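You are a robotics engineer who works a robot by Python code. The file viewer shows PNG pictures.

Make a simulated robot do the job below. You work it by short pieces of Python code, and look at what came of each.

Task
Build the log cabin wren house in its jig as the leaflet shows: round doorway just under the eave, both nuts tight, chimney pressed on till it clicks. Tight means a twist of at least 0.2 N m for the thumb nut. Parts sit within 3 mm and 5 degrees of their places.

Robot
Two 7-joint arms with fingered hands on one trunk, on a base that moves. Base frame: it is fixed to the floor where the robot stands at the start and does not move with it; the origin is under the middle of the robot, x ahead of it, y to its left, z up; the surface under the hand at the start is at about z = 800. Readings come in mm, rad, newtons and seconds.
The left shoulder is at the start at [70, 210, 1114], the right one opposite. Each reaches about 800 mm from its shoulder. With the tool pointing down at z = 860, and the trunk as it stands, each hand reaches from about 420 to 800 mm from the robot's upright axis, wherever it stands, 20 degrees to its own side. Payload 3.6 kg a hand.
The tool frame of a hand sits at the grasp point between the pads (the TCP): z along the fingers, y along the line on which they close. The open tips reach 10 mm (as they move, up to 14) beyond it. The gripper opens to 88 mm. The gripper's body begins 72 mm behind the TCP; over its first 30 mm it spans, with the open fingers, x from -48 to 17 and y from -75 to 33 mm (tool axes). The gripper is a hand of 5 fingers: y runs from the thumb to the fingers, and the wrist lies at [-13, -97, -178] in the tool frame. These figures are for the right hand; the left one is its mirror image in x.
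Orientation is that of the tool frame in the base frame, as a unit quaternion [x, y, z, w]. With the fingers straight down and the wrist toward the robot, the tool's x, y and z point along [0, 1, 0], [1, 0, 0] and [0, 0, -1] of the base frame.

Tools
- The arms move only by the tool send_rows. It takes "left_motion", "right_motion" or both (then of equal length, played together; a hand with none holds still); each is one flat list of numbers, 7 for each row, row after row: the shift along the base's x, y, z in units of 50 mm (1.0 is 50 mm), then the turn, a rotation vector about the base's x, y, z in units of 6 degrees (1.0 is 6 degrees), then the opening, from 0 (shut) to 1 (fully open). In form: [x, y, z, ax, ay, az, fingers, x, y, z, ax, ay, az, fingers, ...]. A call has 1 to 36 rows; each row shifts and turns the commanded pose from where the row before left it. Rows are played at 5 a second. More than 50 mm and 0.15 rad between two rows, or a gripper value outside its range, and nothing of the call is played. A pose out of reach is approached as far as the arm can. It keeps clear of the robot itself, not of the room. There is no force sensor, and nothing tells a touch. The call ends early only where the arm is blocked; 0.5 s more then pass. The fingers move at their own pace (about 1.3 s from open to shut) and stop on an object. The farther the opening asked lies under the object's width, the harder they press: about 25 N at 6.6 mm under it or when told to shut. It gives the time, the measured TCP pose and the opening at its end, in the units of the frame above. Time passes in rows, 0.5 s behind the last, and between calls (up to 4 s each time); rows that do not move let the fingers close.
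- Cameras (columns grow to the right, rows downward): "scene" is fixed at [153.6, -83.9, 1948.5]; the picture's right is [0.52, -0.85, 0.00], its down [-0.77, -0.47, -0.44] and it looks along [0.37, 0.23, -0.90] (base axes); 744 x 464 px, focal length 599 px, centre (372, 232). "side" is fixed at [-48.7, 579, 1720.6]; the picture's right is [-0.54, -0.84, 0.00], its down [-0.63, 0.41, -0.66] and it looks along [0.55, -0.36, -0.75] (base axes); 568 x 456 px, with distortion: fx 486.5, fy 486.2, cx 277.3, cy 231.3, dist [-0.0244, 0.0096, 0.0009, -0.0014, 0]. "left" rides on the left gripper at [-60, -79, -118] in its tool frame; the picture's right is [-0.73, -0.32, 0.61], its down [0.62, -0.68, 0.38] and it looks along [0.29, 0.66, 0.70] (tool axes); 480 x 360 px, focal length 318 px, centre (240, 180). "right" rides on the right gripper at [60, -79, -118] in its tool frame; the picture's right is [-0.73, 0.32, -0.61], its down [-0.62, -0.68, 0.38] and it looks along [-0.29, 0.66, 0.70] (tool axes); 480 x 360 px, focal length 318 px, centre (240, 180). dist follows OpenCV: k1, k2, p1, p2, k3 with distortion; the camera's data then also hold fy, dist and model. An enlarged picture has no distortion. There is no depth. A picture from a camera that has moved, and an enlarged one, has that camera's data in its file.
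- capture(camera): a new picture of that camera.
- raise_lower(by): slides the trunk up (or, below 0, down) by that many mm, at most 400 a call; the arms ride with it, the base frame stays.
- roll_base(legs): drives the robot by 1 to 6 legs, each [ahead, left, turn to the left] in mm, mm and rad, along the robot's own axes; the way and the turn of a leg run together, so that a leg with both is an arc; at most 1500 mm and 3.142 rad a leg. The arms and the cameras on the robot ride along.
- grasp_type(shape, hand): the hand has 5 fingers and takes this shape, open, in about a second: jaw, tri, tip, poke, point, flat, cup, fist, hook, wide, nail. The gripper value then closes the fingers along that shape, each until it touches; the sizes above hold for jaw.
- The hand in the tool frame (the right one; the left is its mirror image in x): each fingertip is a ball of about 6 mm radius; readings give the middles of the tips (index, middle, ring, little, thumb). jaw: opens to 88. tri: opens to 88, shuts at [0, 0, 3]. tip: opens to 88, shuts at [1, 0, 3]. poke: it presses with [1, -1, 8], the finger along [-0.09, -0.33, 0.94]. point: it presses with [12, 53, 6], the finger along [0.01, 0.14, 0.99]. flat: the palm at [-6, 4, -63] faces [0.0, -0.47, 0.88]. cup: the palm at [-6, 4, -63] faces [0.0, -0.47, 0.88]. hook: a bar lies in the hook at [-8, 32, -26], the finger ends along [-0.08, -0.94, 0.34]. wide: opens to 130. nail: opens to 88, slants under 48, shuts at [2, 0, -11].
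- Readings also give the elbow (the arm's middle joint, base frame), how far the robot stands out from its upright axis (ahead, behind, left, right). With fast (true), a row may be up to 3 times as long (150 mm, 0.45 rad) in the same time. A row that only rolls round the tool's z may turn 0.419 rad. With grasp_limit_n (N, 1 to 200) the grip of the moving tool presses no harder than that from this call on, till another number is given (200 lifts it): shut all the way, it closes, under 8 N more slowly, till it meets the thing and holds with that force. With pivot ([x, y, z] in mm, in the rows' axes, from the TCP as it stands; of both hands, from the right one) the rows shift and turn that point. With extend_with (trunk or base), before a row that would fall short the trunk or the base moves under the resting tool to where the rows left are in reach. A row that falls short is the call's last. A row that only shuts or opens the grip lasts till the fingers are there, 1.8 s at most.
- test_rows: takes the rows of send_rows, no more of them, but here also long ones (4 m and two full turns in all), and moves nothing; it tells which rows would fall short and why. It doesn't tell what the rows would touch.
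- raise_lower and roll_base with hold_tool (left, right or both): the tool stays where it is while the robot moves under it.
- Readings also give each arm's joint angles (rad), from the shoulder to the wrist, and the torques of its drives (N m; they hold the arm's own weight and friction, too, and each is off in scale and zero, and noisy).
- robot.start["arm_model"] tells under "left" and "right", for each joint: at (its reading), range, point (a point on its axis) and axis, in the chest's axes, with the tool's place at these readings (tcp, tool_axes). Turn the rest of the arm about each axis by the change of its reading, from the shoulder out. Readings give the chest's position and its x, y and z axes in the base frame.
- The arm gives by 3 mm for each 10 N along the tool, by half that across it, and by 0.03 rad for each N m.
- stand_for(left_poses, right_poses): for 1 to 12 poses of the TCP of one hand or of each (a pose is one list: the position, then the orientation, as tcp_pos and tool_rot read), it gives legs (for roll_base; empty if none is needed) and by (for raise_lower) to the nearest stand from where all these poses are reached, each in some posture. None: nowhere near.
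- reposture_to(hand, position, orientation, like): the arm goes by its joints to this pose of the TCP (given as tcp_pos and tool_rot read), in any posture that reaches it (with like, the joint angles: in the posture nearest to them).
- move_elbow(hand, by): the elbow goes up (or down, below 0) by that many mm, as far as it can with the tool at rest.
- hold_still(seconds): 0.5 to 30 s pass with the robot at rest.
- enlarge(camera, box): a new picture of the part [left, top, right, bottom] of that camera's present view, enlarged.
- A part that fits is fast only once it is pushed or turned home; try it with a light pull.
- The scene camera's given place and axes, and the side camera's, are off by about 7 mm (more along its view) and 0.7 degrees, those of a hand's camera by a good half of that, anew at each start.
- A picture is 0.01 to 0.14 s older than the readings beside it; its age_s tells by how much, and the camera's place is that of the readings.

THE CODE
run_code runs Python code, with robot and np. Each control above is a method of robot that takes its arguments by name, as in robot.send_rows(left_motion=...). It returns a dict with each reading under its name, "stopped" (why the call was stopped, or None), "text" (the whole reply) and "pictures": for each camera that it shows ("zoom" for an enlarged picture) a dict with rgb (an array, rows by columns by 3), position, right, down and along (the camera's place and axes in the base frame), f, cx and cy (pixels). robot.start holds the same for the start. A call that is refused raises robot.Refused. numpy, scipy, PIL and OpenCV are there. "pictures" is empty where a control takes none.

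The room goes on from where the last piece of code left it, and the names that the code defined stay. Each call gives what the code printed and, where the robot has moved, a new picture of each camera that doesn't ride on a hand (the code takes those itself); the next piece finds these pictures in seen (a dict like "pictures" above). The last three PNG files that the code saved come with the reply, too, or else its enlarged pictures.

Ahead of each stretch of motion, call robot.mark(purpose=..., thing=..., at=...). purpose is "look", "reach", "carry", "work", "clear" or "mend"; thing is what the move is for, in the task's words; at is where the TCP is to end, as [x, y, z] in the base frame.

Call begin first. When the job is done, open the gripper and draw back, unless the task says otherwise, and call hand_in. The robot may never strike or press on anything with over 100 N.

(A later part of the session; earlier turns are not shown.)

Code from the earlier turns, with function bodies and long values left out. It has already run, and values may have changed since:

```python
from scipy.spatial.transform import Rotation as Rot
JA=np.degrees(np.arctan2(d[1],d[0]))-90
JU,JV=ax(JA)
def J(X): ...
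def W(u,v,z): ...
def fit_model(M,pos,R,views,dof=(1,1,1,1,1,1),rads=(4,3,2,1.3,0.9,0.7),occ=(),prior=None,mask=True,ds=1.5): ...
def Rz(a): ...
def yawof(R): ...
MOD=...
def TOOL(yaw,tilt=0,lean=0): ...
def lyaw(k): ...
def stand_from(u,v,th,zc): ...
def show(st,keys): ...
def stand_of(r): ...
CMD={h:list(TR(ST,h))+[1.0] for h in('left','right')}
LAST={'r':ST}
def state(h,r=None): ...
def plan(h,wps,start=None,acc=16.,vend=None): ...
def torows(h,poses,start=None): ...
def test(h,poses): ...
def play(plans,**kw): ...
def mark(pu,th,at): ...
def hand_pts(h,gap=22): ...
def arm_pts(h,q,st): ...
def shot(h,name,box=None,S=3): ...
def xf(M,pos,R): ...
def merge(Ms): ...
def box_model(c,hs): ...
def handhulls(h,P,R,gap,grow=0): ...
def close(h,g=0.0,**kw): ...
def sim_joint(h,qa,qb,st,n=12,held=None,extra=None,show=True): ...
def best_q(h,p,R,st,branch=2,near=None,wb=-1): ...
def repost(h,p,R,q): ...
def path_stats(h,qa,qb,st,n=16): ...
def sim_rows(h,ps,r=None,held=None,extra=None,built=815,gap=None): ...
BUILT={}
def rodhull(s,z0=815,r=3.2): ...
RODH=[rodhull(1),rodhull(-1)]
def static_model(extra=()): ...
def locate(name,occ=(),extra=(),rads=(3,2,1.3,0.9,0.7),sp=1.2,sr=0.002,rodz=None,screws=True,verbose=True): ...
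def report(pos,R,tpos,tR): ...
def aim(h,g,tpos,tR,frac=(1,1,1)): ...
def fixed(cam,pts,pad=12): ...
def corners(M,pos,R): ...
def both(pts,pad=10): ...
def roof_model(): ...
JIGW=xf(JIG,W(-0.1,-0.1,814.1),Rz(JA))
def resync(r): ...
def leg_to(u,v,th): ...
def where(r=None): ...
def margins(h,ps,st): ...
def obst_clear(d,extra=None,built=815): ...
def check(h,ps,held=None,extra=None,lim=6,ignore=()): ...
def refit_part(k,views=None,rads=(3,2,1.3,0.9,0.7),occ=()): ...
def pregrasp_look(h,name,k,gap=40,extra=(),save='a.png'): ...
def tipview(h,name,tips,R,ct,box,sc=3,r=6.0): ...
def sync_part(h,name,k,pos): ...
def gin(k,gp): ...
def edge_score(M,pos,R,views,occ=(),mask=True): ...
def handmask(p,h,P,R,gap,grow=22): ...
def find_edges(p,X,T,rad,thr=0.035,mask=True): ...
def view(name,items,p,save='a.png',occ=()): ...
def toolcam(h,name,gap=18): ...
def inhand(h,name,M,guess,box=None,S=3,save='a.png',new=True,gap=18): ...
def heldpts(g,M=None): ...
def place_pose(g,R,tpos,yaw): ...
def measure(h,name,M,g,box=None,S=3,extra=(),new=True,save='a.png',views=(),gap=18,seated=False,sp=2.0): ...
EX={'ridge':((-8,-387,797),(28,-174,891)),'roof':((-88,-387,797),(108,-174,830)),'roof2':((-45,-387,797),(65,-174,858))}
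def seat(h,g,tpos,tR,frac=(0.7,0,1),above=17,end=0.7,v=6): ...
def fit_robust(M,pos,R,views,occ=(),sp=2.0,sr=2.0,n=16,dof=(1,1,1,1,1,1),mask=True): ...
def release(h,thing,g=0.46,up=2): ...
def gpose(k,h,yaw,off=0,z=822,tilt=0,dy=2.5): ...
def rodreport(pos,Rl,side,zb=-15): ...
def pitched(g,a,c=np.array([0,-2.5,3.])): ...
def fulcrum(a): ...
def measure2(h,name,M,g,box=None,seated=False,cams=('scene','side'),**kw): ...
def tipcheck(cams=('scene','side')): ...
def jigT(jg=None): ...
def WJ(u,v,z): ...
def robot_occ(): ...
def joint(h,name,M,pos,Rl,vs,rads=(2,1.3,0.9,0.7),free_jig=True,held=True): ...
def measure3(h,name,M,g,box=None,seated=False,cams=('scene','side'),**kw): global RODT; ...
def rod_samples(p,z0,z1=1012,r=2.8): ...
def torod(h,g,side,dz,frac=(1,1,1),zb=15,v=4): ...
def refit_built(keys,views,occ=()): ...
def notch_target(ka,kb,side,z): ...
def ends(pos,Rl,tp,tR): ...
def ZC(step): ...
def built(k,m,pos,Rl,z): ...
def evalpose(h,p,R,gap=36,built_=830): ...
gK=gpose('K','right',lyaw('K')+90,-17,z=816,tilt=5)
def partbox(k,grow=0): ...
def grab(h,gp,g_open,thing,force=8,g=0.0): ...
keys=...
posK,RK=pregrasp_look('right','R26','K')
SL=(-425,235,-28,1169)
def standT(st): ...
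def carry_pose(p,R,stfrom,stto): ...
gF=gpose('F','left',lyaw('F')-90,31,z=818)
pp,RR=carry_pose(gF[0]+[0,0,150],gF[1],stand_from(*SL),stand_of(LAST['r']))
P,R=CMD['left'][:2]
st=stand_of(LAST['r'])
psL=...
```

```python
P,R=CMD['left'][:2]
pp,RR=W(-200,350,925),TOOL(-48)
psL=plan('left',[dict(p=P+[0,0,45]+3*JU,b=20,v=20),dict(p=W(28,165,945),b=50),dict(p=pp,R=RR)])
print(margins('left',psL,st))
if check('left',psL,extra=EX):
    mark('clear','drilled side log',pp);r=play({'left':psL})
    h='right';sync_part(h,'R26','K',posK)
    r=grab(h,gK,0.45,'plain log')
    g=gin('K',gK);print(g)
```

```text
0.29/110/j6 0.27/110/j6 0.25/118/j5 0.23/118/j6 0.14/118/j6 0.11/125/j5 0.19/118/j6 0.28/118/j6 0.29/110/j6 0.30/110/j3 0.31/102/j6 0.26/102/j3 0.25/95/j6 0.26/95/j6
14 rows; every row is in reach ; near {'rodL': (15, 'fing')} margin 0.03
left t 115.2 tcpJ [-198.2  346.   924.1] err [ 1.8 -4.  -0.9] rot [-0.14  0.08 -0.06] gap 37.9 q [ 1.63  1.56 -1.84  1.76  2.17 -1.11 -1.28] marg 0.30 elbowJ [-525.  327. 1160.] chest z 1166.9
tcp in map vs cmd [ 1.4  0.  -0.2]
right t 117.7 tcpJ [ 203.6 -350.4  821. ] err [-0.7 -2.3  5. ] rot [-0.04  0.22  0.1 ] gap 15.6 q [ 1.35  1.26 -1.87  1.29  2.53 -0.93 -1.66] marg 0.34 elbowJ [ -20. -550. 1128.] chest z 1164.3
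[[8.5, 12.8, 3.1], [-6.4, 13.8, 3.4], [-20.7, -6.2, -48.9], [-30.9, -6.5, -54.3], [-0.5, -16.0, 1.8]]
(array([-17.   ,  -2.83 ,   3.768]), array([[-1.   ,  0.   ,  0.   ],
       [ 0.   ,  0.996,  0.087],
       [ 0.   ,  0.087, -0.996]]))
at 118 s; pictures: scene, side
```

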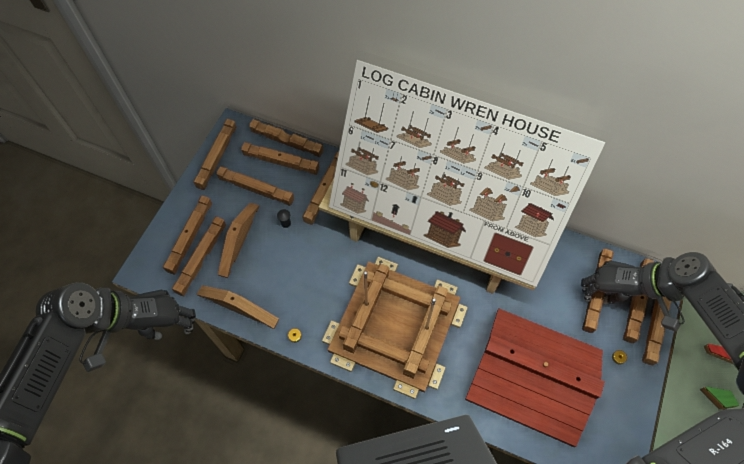

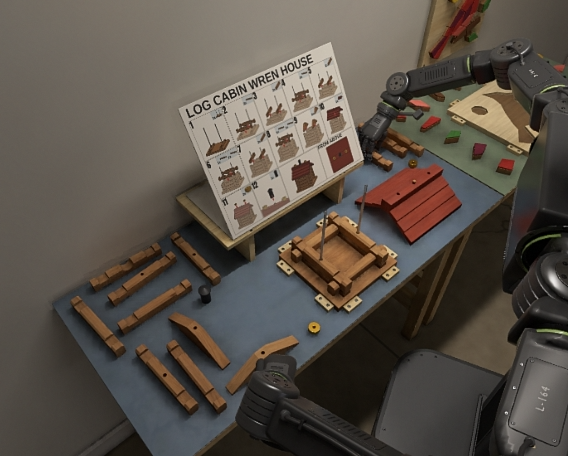

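```python
Rj,tj=jigT()
vs=both(np.array([W(u,v,z) for u in(-95,95) for v in(-95,95) for z in(810,865)]),4)
refit_built(['N','I','H','J'],vs,occ=robot_occ())
tp,tR=notch_target('I','N',JU,ZC(4));print(J(tp),yawof(tR)-JA)
pl,Rp=place_pose(g,TOOL(0,5),tp,90);print(J(pl),yawof(Rp)-JA)
P,R=CMD[h][:2]
def up(p,z): return np.array([p[0],p[1],z])
wps=[dict(p=P+[0,0,85],b=40,v=30),dict(p=W(125,-285,1000),R=TOOL(75,5),b=60),dict(p=W(60,-110,1075),R=TOOL(45,5),b=50),dict(p=up(pl,1075),R=Rp,b=20),dict(p=pl+[0,0,24],v=30)]
ps=plan(h,wps);st=stand_of(LAST['r'])
print(margins(h,ps,st));print(check(h,ps,held=heldpts(g),extra=EX))
```

```text
N lies at [  0.4 -62.  844.4] yaw -0.07 {'n': [713, 674], 'med': 0.182}
   I lies at [ -0.4  60.1 844.4] yaw -0.03 {'n': [686, 668], 'med': 0.173}
   H lies at [ 61.3  -0.5 829.1] yaw 0.08 {'n': [593, 450], 'med': 0.269}
   J lies at [-61.1  -0.7 829.1] yaw 0.32 {'n': [610, 480], 'med': 0.191}
[ 60.464  -0.437 859.4  ] 90.20201417562566
[ 62.955  16.563 863.4  ] 90.00000000000001
0.42/102/j6 0.40/102/j6 0.39/102/j6 0.40/102/j6 0.43/95/j6 0.42/88/j6 0.45/88/j4 0.31/80/j4 0.22/80/j4 0.17/80/j4 0.17/95/j4 0.20/102/j4 0.25/118/j4 0.33/132/j4 0.31/140/j3 0.28/148/j3 0.26/148/j6 0.28/148/j3 0.25/148/j3 0.21/148/j3 0.22/140/j6 0.22/140/j3 0.19/140/j3 0.18/140/j3
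24 rows; every row is in reach ; near {'wall': (32, 'log'), 'shelf': (38, 'fing'), 'leaf': (22, 'log'), 'rodL': (11, 'cam'), 'rodR': (15, 'blk'), 'roof': (25, 'log'), 'rodR_log': (35, 'log')} margin 0.17
True
at 118 s; pictures: scene, side, 837_zoom.png, 838_zoom.png
```

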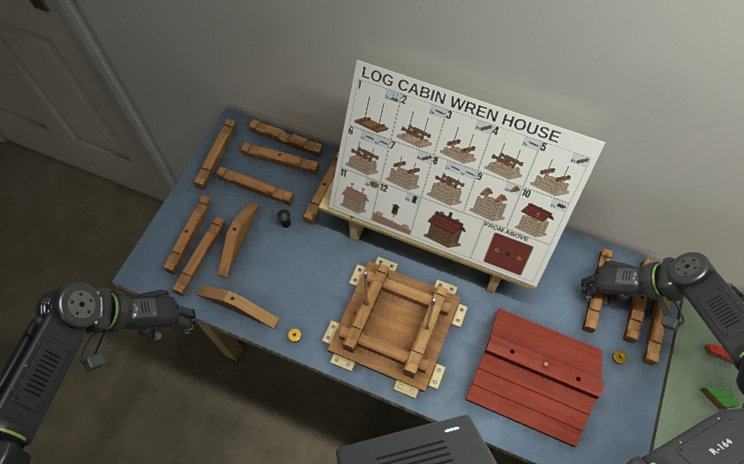

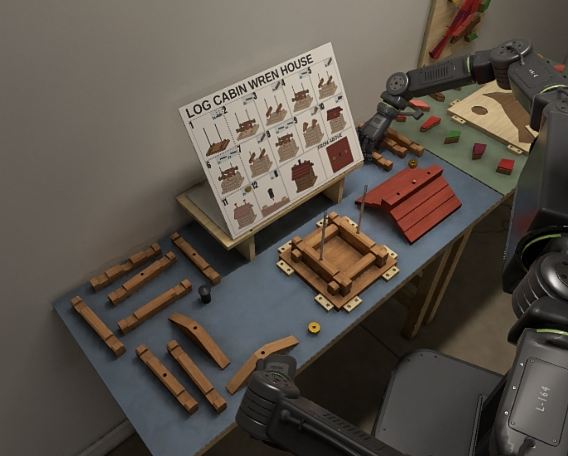

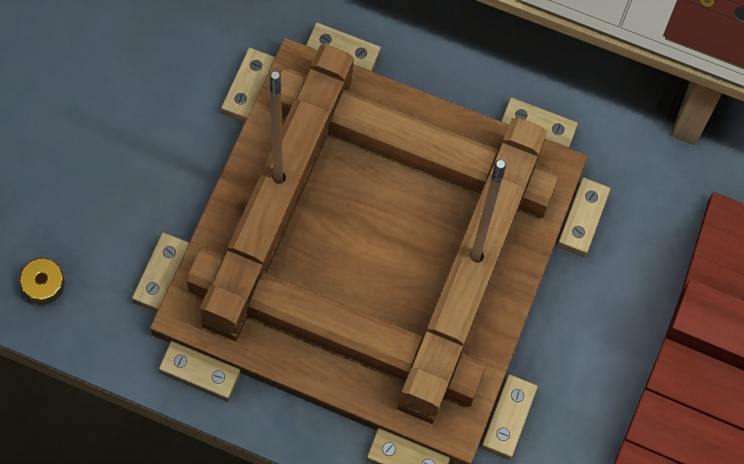

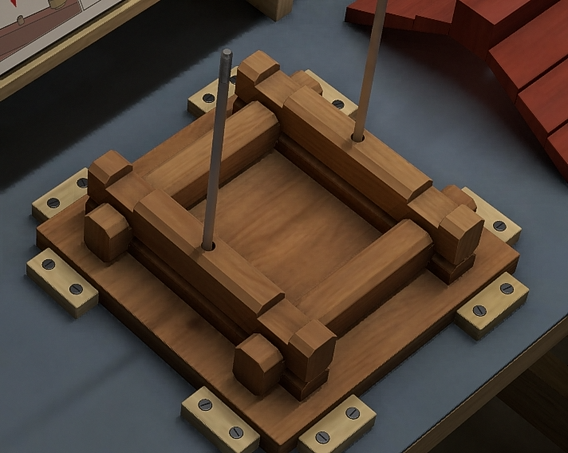

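```python
wps=[dict(p=P+[0,0,90],b=40,v=30),dict(p=W(122,-285,1005),R=TOOL(75,5),b=60),dict(p=W(56,-110,1075),R=TOOL(45,5),b=50),dict(p=up(pl,1075),R=Rp,b=15),dict(p=up(pl,1040),v=25)]
ps=plan(h,wps)
if check(h,ps,held=heldpts(g),extra=EX,lim=15):
    mark('carry','plain log',pl);r=play({h:ps})
    pos,Rl,g=measure3(h,'R27',MOD['plain'],g)
    report(pos,Rl,tp,tR)
```

```text
20 rows; every row is in reach ; near {'wall': (32, 'log'), 'leaf': (25, 'log'), 'roof': (25, 'log'), 'rodR_log': (30, 'log')} margin 0.15
right t 123.1 tcpJ [  60.8   13.8 1043.1] err [-2.2 -2.8  3.1] rot [-0.11  0.21  0.14] gap 16.0 q [ 2.26  0.16 -2.14  1.91  1.44 -1.31  2.11] marg 0.10 elbowJ [ -12. -258. 1352.] chest z 1166.2
locate R27 shiftJ [ 1.7 -0.4 -0. ] rot cam [ 0.06  0.1  -0.09] n [772, 43] screws 2 med 0.13
in tool [-17.3  -2.2   6.2] turn [-0.4  3.1 -0.8] {'n': [431], 'med': 0.1, 'scores': [343, 339, 339, 338]} | tcp in map vs cmd [ 0.3 -1.1  0.9]
  joint: plate [-0.87  0.55 -0.09] cam rot [-0.    0.14 -0.02] 0log:314/0.10 0jig:365/0.08 0rod:42/0.06 1log:63/0.13 1jig:14/0.12 1rod:20/0.13 2log:270/0.17 2rod:12/0.03
  joint moves log by [-1.1  0.5  0.5]
log at J [  60.7   -1.5 1035.4] off target [  0.2  -1.1 176. ] rot about u,v,z [ 3.11 -0.7   0.98]
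at 123 s; pictures: scene, side, a.png, b.png
```

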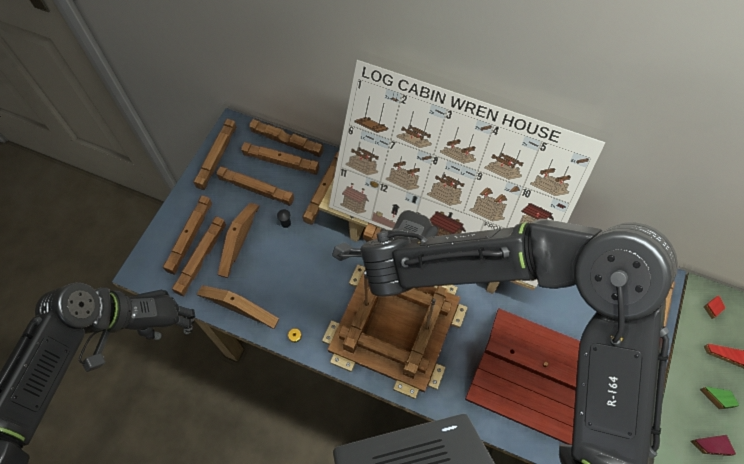

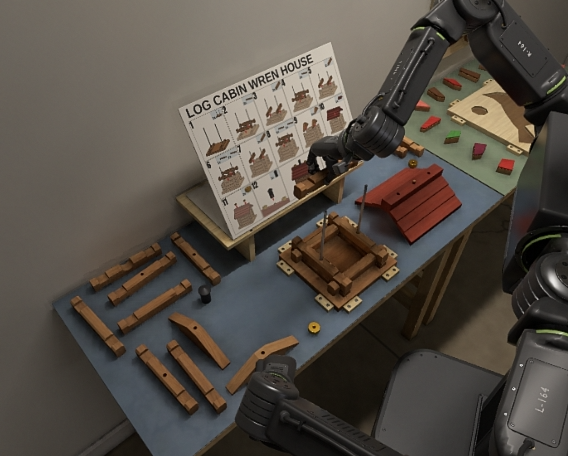

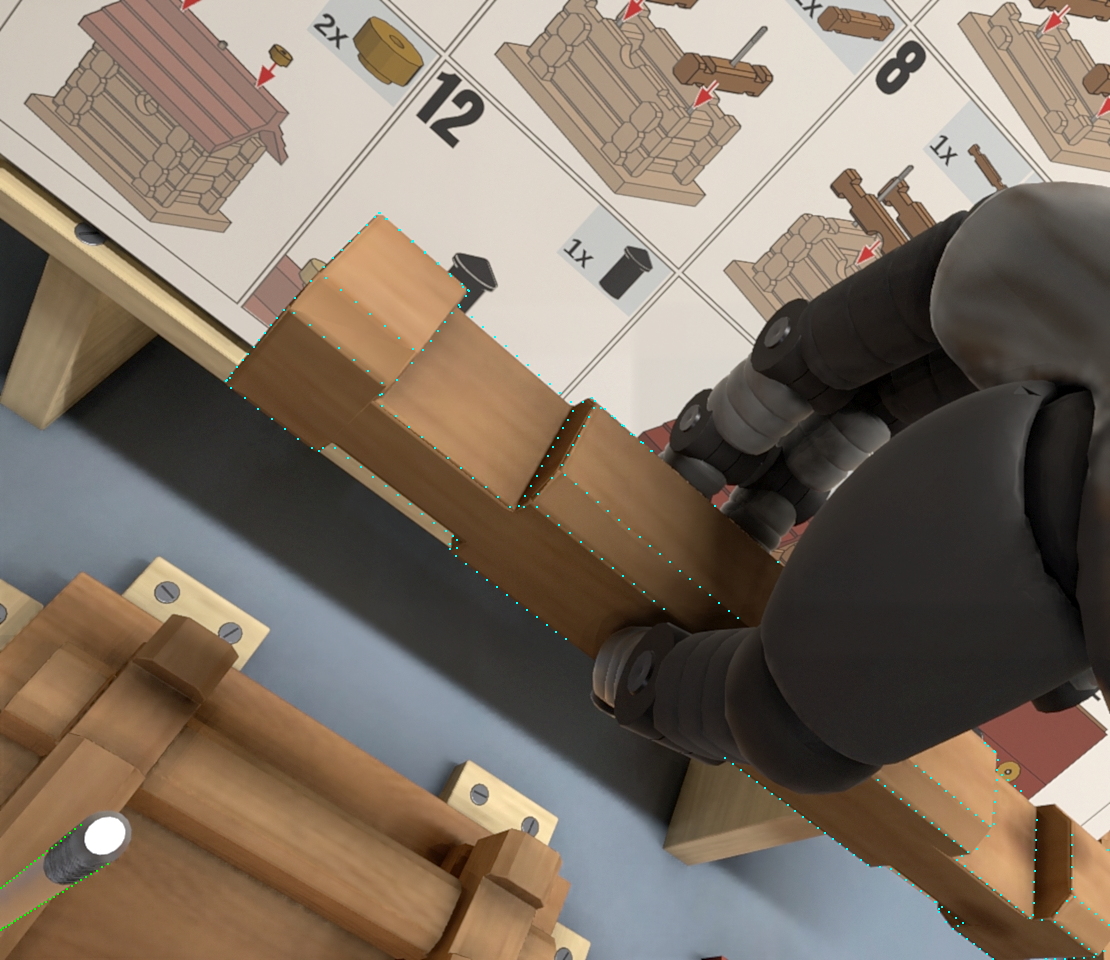

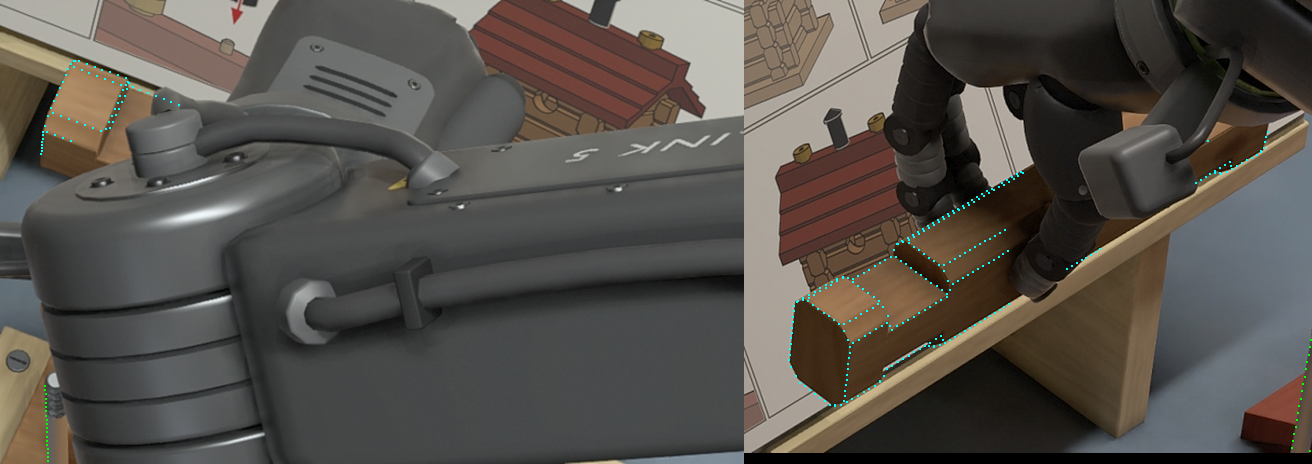

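```python
p,R=aim(h,g,tp+[0,0,19],tR,frac=(0.9,0,1))
P=CMD[h][0]
ps=plan(h,[dict(p=up(p,P[2]-40),R=R,v=25,b=10),dict(p=p,v=25)],acc=9)
print(margins(h,ps,stand_of(LAST['r'])))
if check(h,ps,held=heldpts(g),extra=EX,lim=9):
    r=play({h:ps})
    pos,Rl,g=measure3(h,'R28',MOD['plain'],g,seated=True)
    ends(pos,Rl,tp,tR)
```

```text
0.27/148/j3 0.26/148/j3 0.25/148/j3 0.23/148/j3 0.20/148/j3 0.19/140/j6 0.20/140/j6 0.20/140/j3 0.19/140/j3 0.18/140/j3
10 rows; every row is in reach ; near {'shelf': (38, 'fing'), 'rodL': (7, 'blk'), 'rodR': (19, 'blk')} margin 0.16
at 123 s; pictures: scene, side
```

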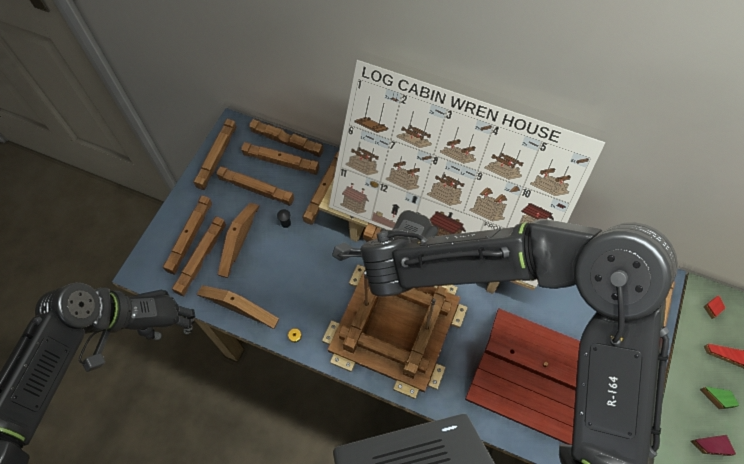

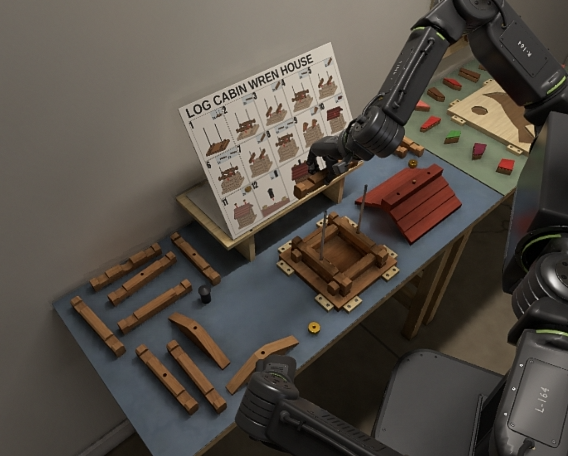

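```python
for fr in (0,0.3,0.5,0.7):
    p,R=aim(h,g,tp+[0,0,0],tR,frac=(fr,0,1))
    ps=plan(h,[dict(p=up(p,P[2]-40),R=R,v=25,b=10),dict(p=p,v=12)],acc=9)
    c,m=sim_rows(h,ps,held=heldpts(g));print(fr,{k:v for k,v in c.items() if v[0]<30},m)
```

```text
0 {'rodL': (11, 'blk'), 'rodR': (15, 'blk')} 0.15
0.3 {'rodL': (9, 'blk'), 'rodR': (17, 'blk')} 0.15
0.5 {'rodL': (8, 'blk'), 'rodR': (18, 'blk')} 0.15
0.7 {'rodL': (8, 'blk'), 'rodR': (18, 'blk')} 0.15
at 123 s; pictures: none, as the robot has not moved
```

```python
p,R=aim(h,g,tp+[0,0,19],tR,frac=(0.45,0,1))
ps=plan(h,[dict(p=up(p,P[2]-40),R=R,v=25,b=10),dict(p=p,v=22)],acc=8)
if check(h,ps,held=heldpts(g),extra=EX,lim=8):
    r=play({h:ps})
    pos,Rl,g=measure3(h,'R28',MOD['plain'],g,seated=True)
    ends(pos,Rl,tp,tR)
```

```text
10 rows; every row is in reach ; near {'shelf': (38, 'fing'), 'rodL': (9, 'blk'), 'rodR': (18, 'blk')} margin 0.16
right t 125.5 tcpJ [ 62.1  15.1 883.5] err [-0.4 -2.1 -0.3] rot [ 0.   -0.18  0.1 ] gap 15.4 q [ 1.94 -0.01 -2.35  1.82  1.16 -1.24  2.4 ] marg 0.18 elbowJ [   9. -194. 1258.] chest z 1167.4
locate R28 shiftJ [ 1.2 -0.1 -1.4] rot cam [ 0.02  0.02 -0.12] n [476, 51] screws 1 med 0.07
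in tool [-17.5  -2.6   6.1] turn [-1.   0.9  0.9] {'n': [387], 'med': 0.106, 'scores': [306, 306, 306, 306]} | tcp in map vs cmd [ 0.2 -0.4 -2. ]
  joint: plate [-0.41  0.5  -0.05] cam rot [ 0.03  0.12 -0.09] 0log:281/0.14 0jig:238/0.06 0rod:65/0.05 1log:100/0.23 1jig:51/0.09 1rod:29/0.30 2log:235/0.14 2jig:171/0.10 2rod:55/0.06
  joint moves log by [-0.5  0.5  0.3]
   notch ends | J[60. 61.]: along 0.5 across -0.5 up 19.6 | J[ 61. -62.]: along 0.7 across 0.9 up 14.2 | roll -2.1
at 126 s; pictures: scene, side, a.png, b.png
```

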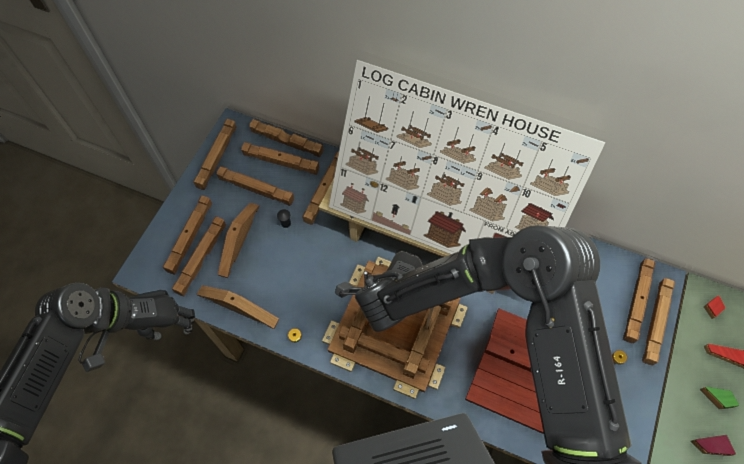

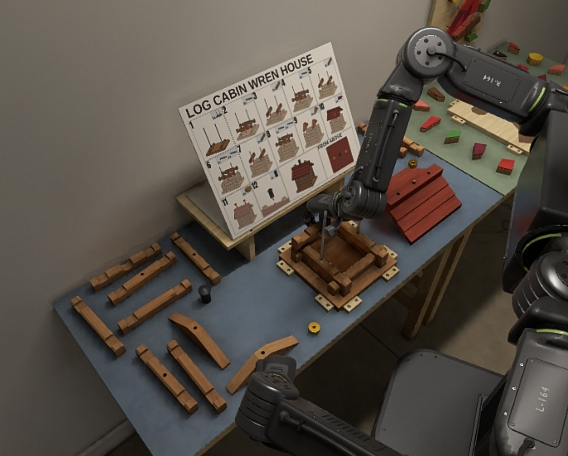

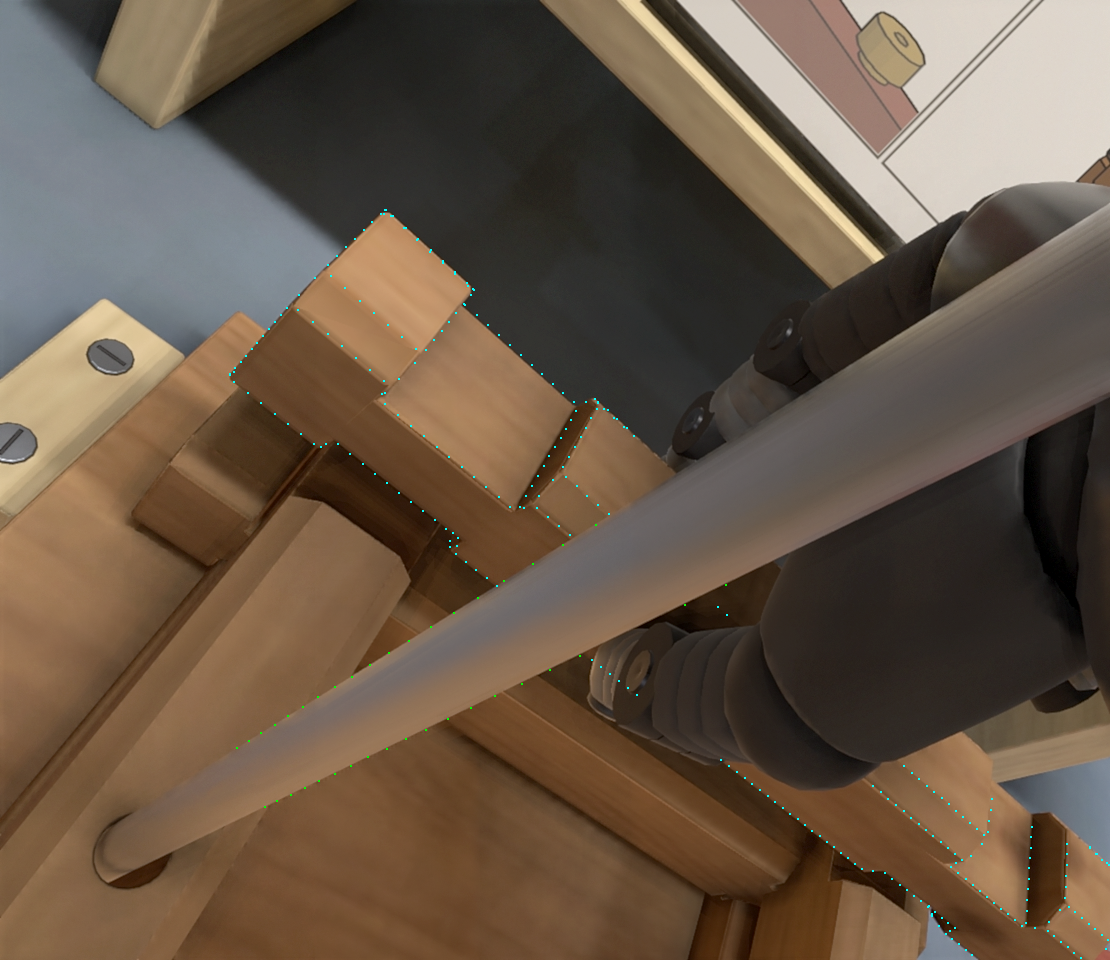

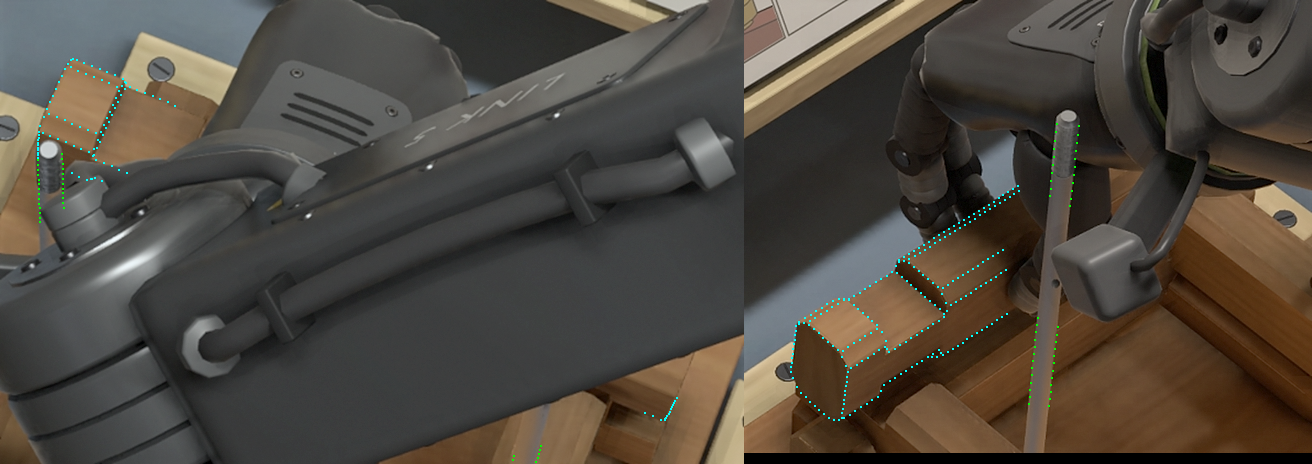

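```python
p,R=aim(h,g,tp+[0,0,10.5],tR,frac=(0.2,0.4,0.8))
print((Rz(JA).T@(p-CMD[h][0])).round(1))
ps=plan(h,[dict(p=p,R=R,v=4)],acc=5)
if check(h,ps,lim=6):
    r=play({h:ps})
    pos,Rl,g=measure3(h,'R29',MOD['plain'],g,seated=True)
    ends(pos,Rl,tp,tR)
```

```text
[ 0.4 -0.2 -6.6]
3 rows; every row is in reach ; near {'shelf': (36, 'fing'), 'rodL': (8, 'blk'), 'rodR': (18, 'blk')} margin 0.16
right t 126.5 tcpJ [ 63.4  14.8 879. ] err [ 0.8 -2.6  3.8] rot [ 0.06 -0.33  0.  ] gap 15.4 q [ 1.92 -0.01 -2.35  1.81  1.16 -1.23  2.38] marg 0.19 elbowJ [  13. -192. 1255.] chest z 1167.4
locate R29 shiftJ [ 0.1 -1.  -0.8] rot cam [ 0.12 -0.04 -0.03] n [456, 46] screws 1 med 0.07
in tool [-17.6  -2.7   6.1] turn [0.3 0.1 0.2] {'n': [385], 'med': 0.106, 'scores': [304, 304, 303, 303]} | tcp in map vs cmd [ 1.2 -0.4  1.1]
  joint: plate [-0.58  0.62 -0.09] cam rot [0.15 0.12 0.06] 0log:281/0.11 0jig:236/0.05 0rod:62/0.05 1log:94/0.20 1jig:66/0.07 1rod:36/0.21 2log:236/0.13 2jig:172/0.08 2rod:62/0.08
  joint moves log by [-0.6  0.6  0. ]
   notch ends | J[60. 61.]: along 0.6 across -1.1 up 13.5 | J[ 61. -62.]: along 0.7 across -0.4 up 9.1 | roll -1.2
at 126 s; pictures: scene, side, a.png, b.png
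```

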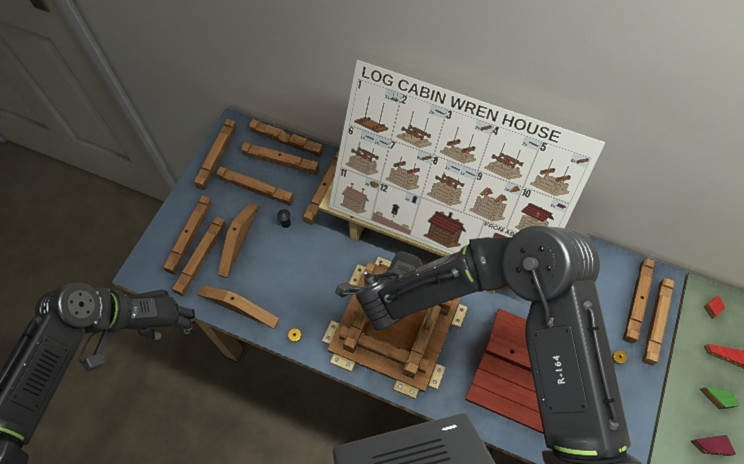

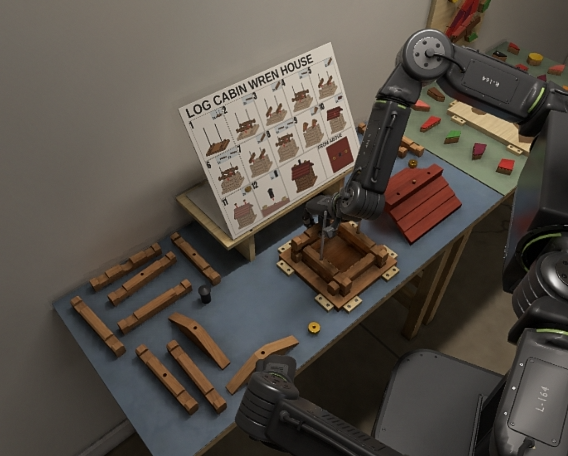

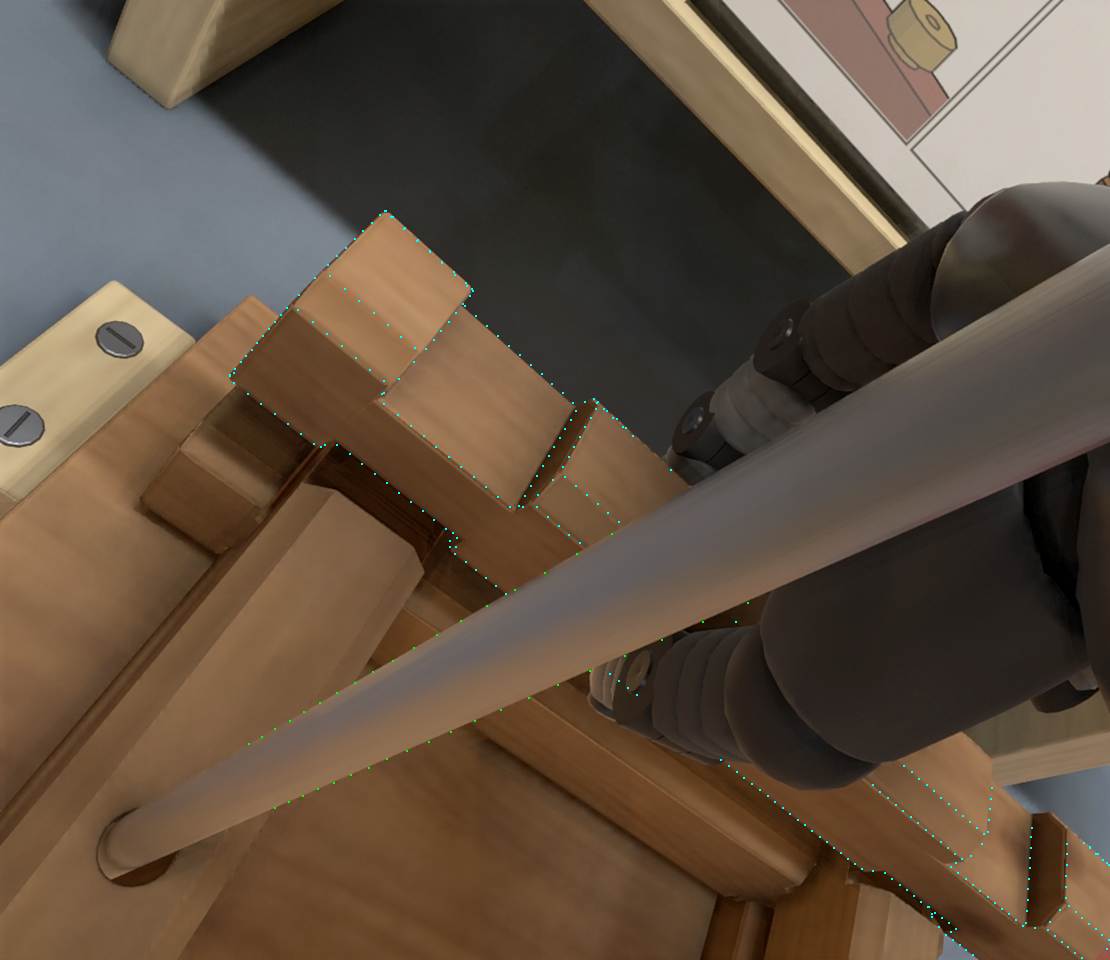

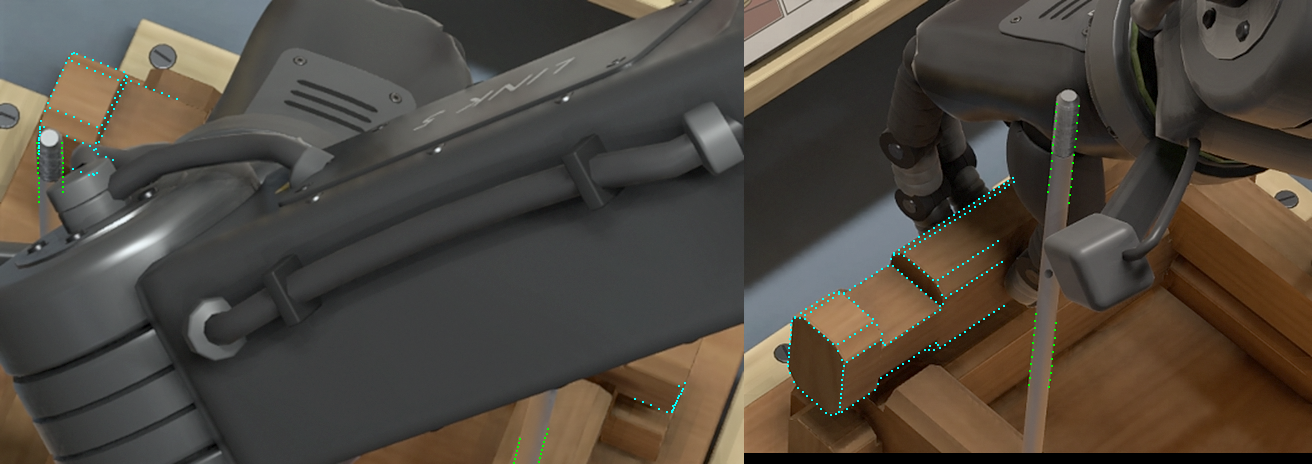

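```python
p,R=aim(h,g,tp+[0,0,9.5],tR,frac=(0,0,0.7))
print((Rz(JA).T@(p-CMD[h][0])).round(1))
ps=[(p,R,0.0)]+plan(h,[dict(p=p-[0,0,7.5],R=R,v=3)],start=[p,R,0.0],acc=5)
r=play({h:ps})
pos,Rl,g=measure3(h,'R30',MOD['plain'],g,seated=True)
ends(pos,Rl,tp,tR)
```

```text
[-0.7 -0.4 -1.8]
right t 127.9 tcpJ [ 61.6  13.6 869.3] err [-0.7 -3.7  2.5] rot [-0.02 -0.07  0.23] gap 15.4 q [ 1.88  0.02 -2.32  1.81  1.11 -1.26  2.37] marg 0.15 elbowJ [  17. -199. 1239.] chest z 1165.5
locate R30 shiftJ [-0.5  1.2 -0. ] rot cam [ 0.03  0.05 -0.15] n [413, 38] screws 1 med 0.07
in tool [-17.3  -2.4   5.8] turn [ 0.2 -0.4 -0.2] {'n': [342], 'med': 0.097, 'scores': [266, 266, 266, 266]} | tcp in map vs cmd [ 0.3 -1.2  0.2]
  joint: plate [-0.56  0.56 -0.12] cam rot [-0.    0.18 -0.1 ] 0log:258/0.10 0jig:211/0.04 0rod:56/0.03 1log:80/0.22 1jig:67/0.07 1rod:39/0.18 2log:227/0.12 2jig:170/0.09 2rod:68/0.08
  joint moves log by [-0.5  0.4  0. ]
   notch ends | J[60. 61.]: along -0.5 across 0.2 up 3.9 | J[ 61. -62.]: along -0.5 across 0.1 up 0.9 | roll -1.1
at 128 s; pictures: scene, side, a.png, b.png
```

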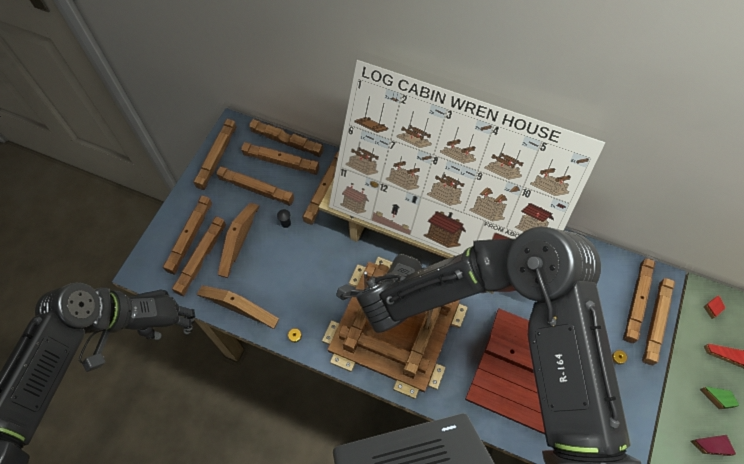

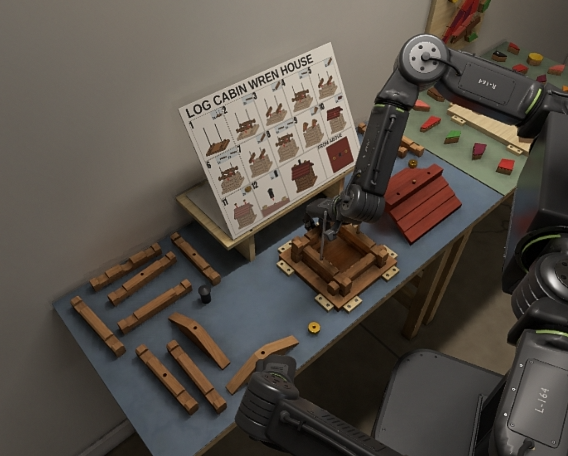

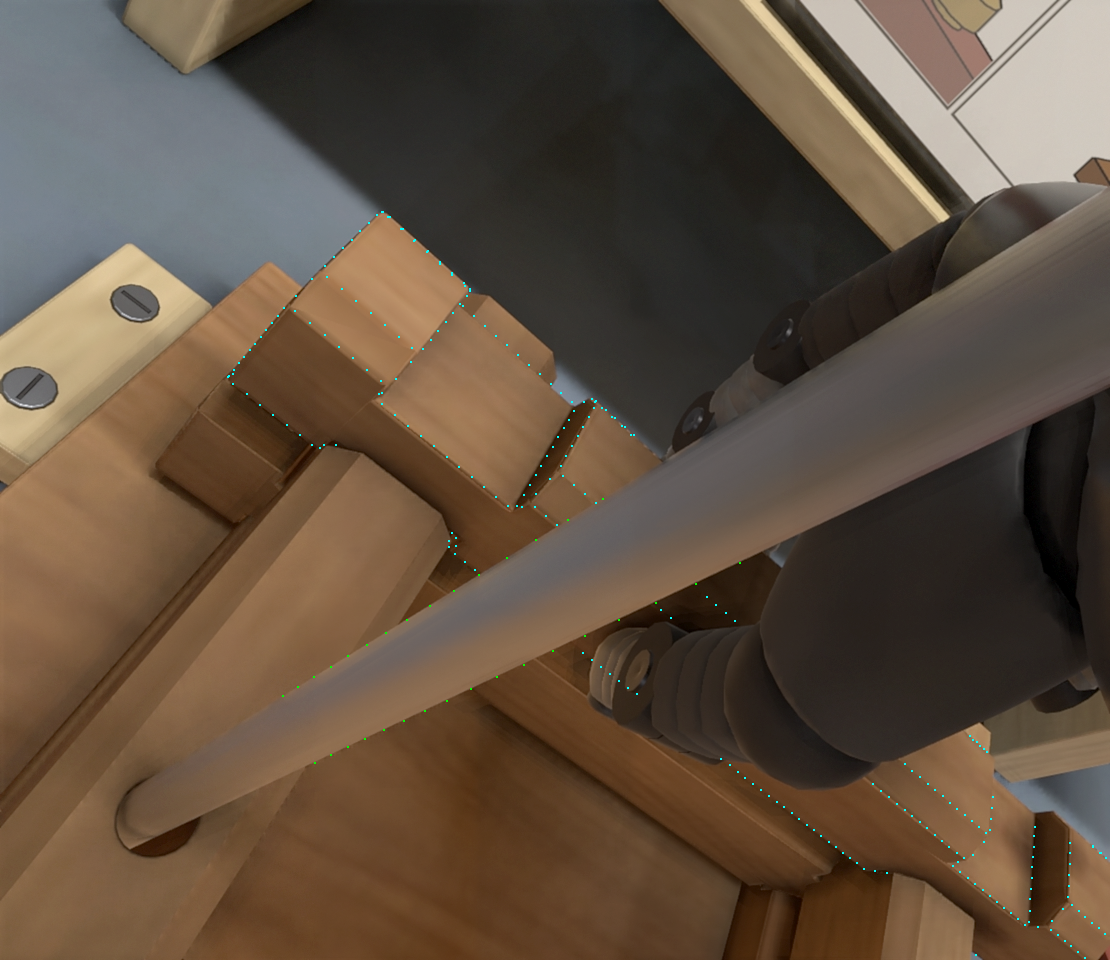

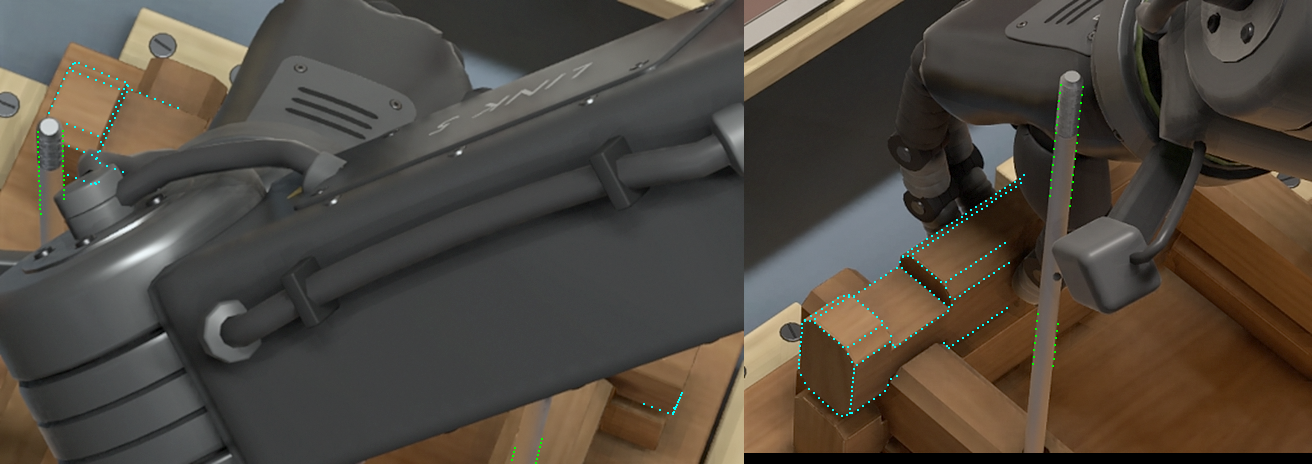

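```python
r=release(h,'plain log',g=0.42)
built('K','plain',pos,Rl,ZC(4))
gM=gpose('M','right',lyaw('M')+90,14,z=817,tilt=-3,dy=0.5)
P,R=CMD[h][:2]
wps=[dict(p=up(P,1068),b=15,v=35),dict(p=W(58,-110,1075),R=TOOL(45,5),b=50),dict(p=W(140,-320,1010),R=TOOL(78,0),b=80),dict(p=gM[0]+[0,0,85],R=gM[1],g=0.39,b=35),dict(p=gM[0]+[0,0,35],v=25)]
ps=plan(h,wps)
print(margins(h,ps,stand_of(LAST['r'])))
if check(h,ps,extra=EX,lim=6):
    mark('reach','plain log',gM[0]);r=play({h:ps})
    posM,RM=pregrasp_look('right','R31','M',gap=34)
```

```text
right t 129.7 tcpJ [ 61.5  13.6 869.4] err [-0.6 -3.2  2.6] rot [ 0.06 -0.16  0.14] gap 35.0 q [ 1.88  0.02 -2.32  1.81  1.11 -1.26  2.37] marg 0.15 elbowJ [  17. -199. 1239.] chest z 1165.5
0.17/140/j3 0.20/140/j3 0.22/140/j6 0.20/140/j6 0.24/148/j3 0.26/148/j6 0.26/148/j6 0.26/148/j3 0.29/140/j3 0.30/132/j4 0.23/118/j4 0.18/102/j4 0.16/88/j4 0.19/80/j4 0.26/80/j4 0.36/88/j4 0.35/88/j3 0.30/88/j6 0.24/88/j6 0.25/95/j6 0.21/102/j3 0.21/110/j3 0.21/110/j6 0.28/118/j6 0.28/118/j6
25 rows; every row is in reach ; near {'shelf': (32, 'fing'), 'leaf': (38, 'fing'), 'rodL': (8, 'blk'), 'rodR': (18, 'blk')} margin 0.16
right t 135.9 tcpJ [ 217.7 -473.1  854.5] err [-0.1  0.1  2.5] rot [0.14 0.21 0.01] gap 33.4 q [ 1.61  1.35 -2.11  1.1   2.48 -1.14 -1.73] marg 0.27 elbowJ [ -40. -568. 1156.] chest z 1167.5
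M seen off map by [-1.8 -2.2  1.9] yaw -0.06 {'n': [401], 'med': 0.105} cam in tool [  57.8  -82.9 -119.8]
at 136 s; pictures: scene, side, a.png
```

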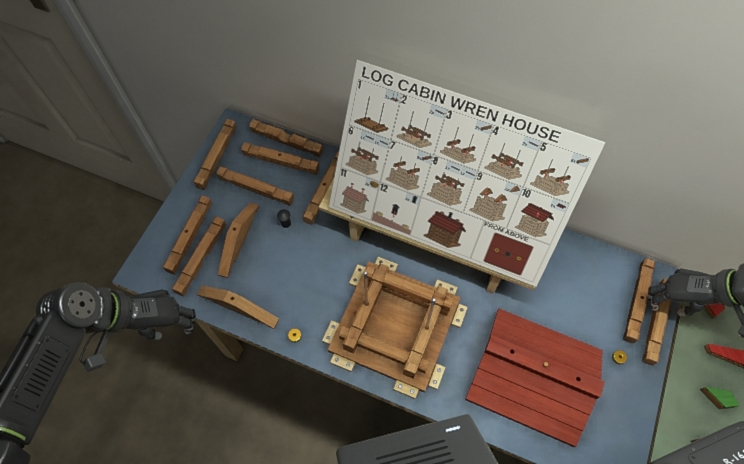

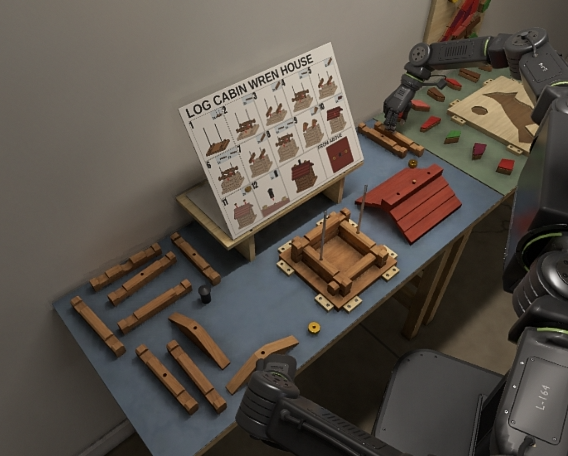

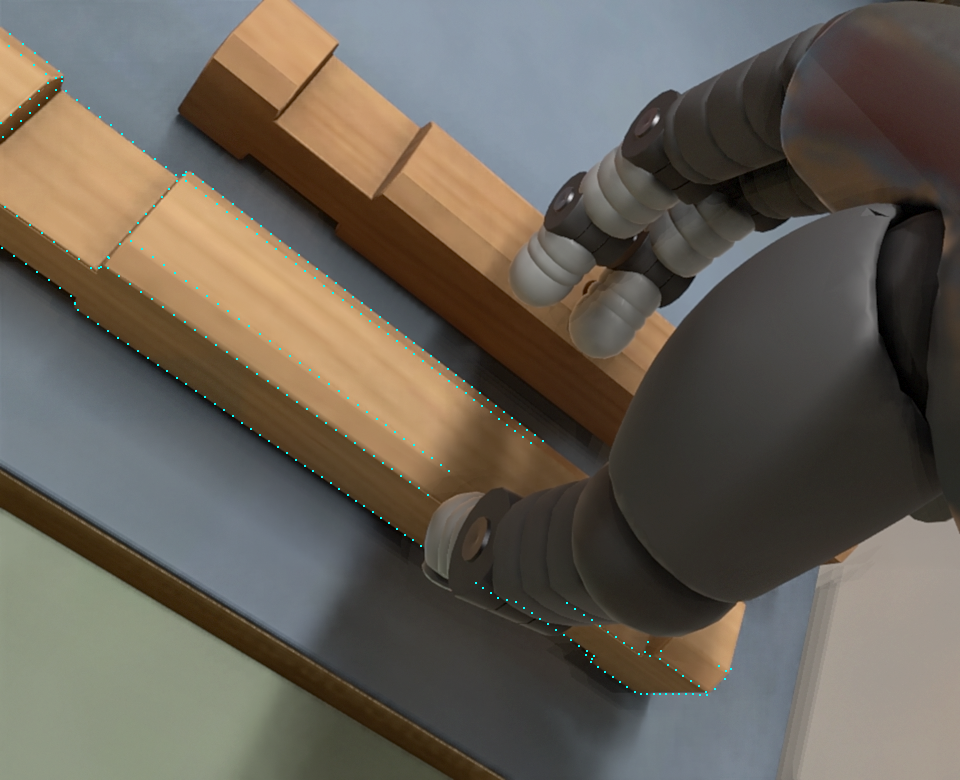

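```python
sync_part(h,'R31','M',posM)
r=grab(h,gM,0.39,'plain log')
g=gin('M',gM);g=(g[0]+[0,-1.5,1.5],g[1])
def cabin(ztop): return both(np.array([W(u,v,z) for u in(-95,95) for v in(-95,95) for z in(810,ztop)]),4)
def heights(keys,vs):
    Rj,tj=jigT()
    for k in keys:
        M,pos,R=BUILT[k];others=merge([JIGW]+[xf(*v) for kk,v in BUILT.items() if kk!=k]);oc=xf(others,tj,Rj)['H']+RODH+robot_occ()
        a,B,info=fit_model(M,Rj@pos+tj,Rj@R,vs,rads=(3,2,1.3,0.9,0.7),occ=oc)
        print('  ',k,'free fit',J(Rj.T@(a-tj)).round(1),'turn',np.degrees(Rz(JA).T@Rot.from_matrix(B@(Rj@R).T).as_rotvec()).round(2),info)
vs=cabin(880);heights(['K'],vs);refit_built(['K','N','I'],vs,occ=robot_occ())
tp,tR=notch_target('I','N',-JU,ZC(4));print(J(tp),yawof(tR)-JA)
pl,Rp=place_pose(g,TOOL(0,-3),tp,90);print(J(pl),yawof(Rp)-JA)
P,R=CMD[h][:2]
wps=[dict(p=P+[0,0,90],b=40,v=30),dict(p=W(125,-300,1005),R=TOOL(75,0),b=80),dict(p=W(45,-110,1075),R=TOOL(45,0),b=50),dict(p=up(pl,1075),R=Rp,b=30),dict(p=pl+[0,0,21],v=30)]
ps=plan(h,wps);st=stand_of(LAST['r'])
print(margins(h,ps,st));print(check(h,ps,held=heldpts(g),extra=EX))
```

```text
tcp in map vs cmd [0.5 1.  0.2]
right t 137.9 tcpJ [ 218.5 -475.7  826.4] err [ 0.6 -2.4  9.4] rot [ 1.01 -0.55 -0.31] gap 16.5 q [ 1.39  1.31 -1.96  1.01  2.54 -1.12 -1.82] marg 0.29 elbowJ [ -30. -557. 1141.] chest z 1169.0
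[[7.1, 10.2, 2.7], [-7.9, 9.2, -0.5], [-21.3, -6.8, -47.7], [-30.5, -7.2, -54.5], [-0.3, -19.0, 3.5]]
   K free fit [ 60.8  -0.8 859.7] turn [ 0.03 -0.55 -0.  ] {'n': [683, 635], 'med': 0.144}
   K lies at [ 60.9  -1.  859.4] yaw 0.33 {'n': [681, 635], 'med': 0.182}
   N lies at [  0.2 -61.9 844.4] yaw -0.13 {'n': [626, 584], 'med': 0.184}
   I lies at [ -0.5  60.3 844.4] yaw -0.11 {'n': [606, 580], 'med': 0.17}
[-61.816   0.054 859.4  ] 90.17608362610359
[-59.741 -13.946 865.819] 90.00000000000001
0.30/118/j6 0.29/118/j6 0.24/118/j3 0.23/110/j6 0.25/102/j6 0.27/95/j6 0.26/88/j6 0.33/88/j6 0.38/88/j6 0.36/88/j4 0.27/88/j4 0.21/88/j4 0.18/95/j4 0.17/102/j4 0.17/110/j4 0.19/125/j4 0.22/132/j4 0.27/148/j4 0.30/155/j1 0.34/155/j1 0.36/155/j4 0.31/155/j2 0.32/148/j6 0.29/148/j2 0.24/148/j2 0.24/140/j6 0.24/140/j6
27 rows; every row is in reach ; near {'leaf': (36, 'log'), 'rodR': (14, 'palm'), 'rodR_log': (28, 'log')} margin 0.17
True
at 138 s; pictures: scene, side, 917_zoom.png, 918_zoom.png
```

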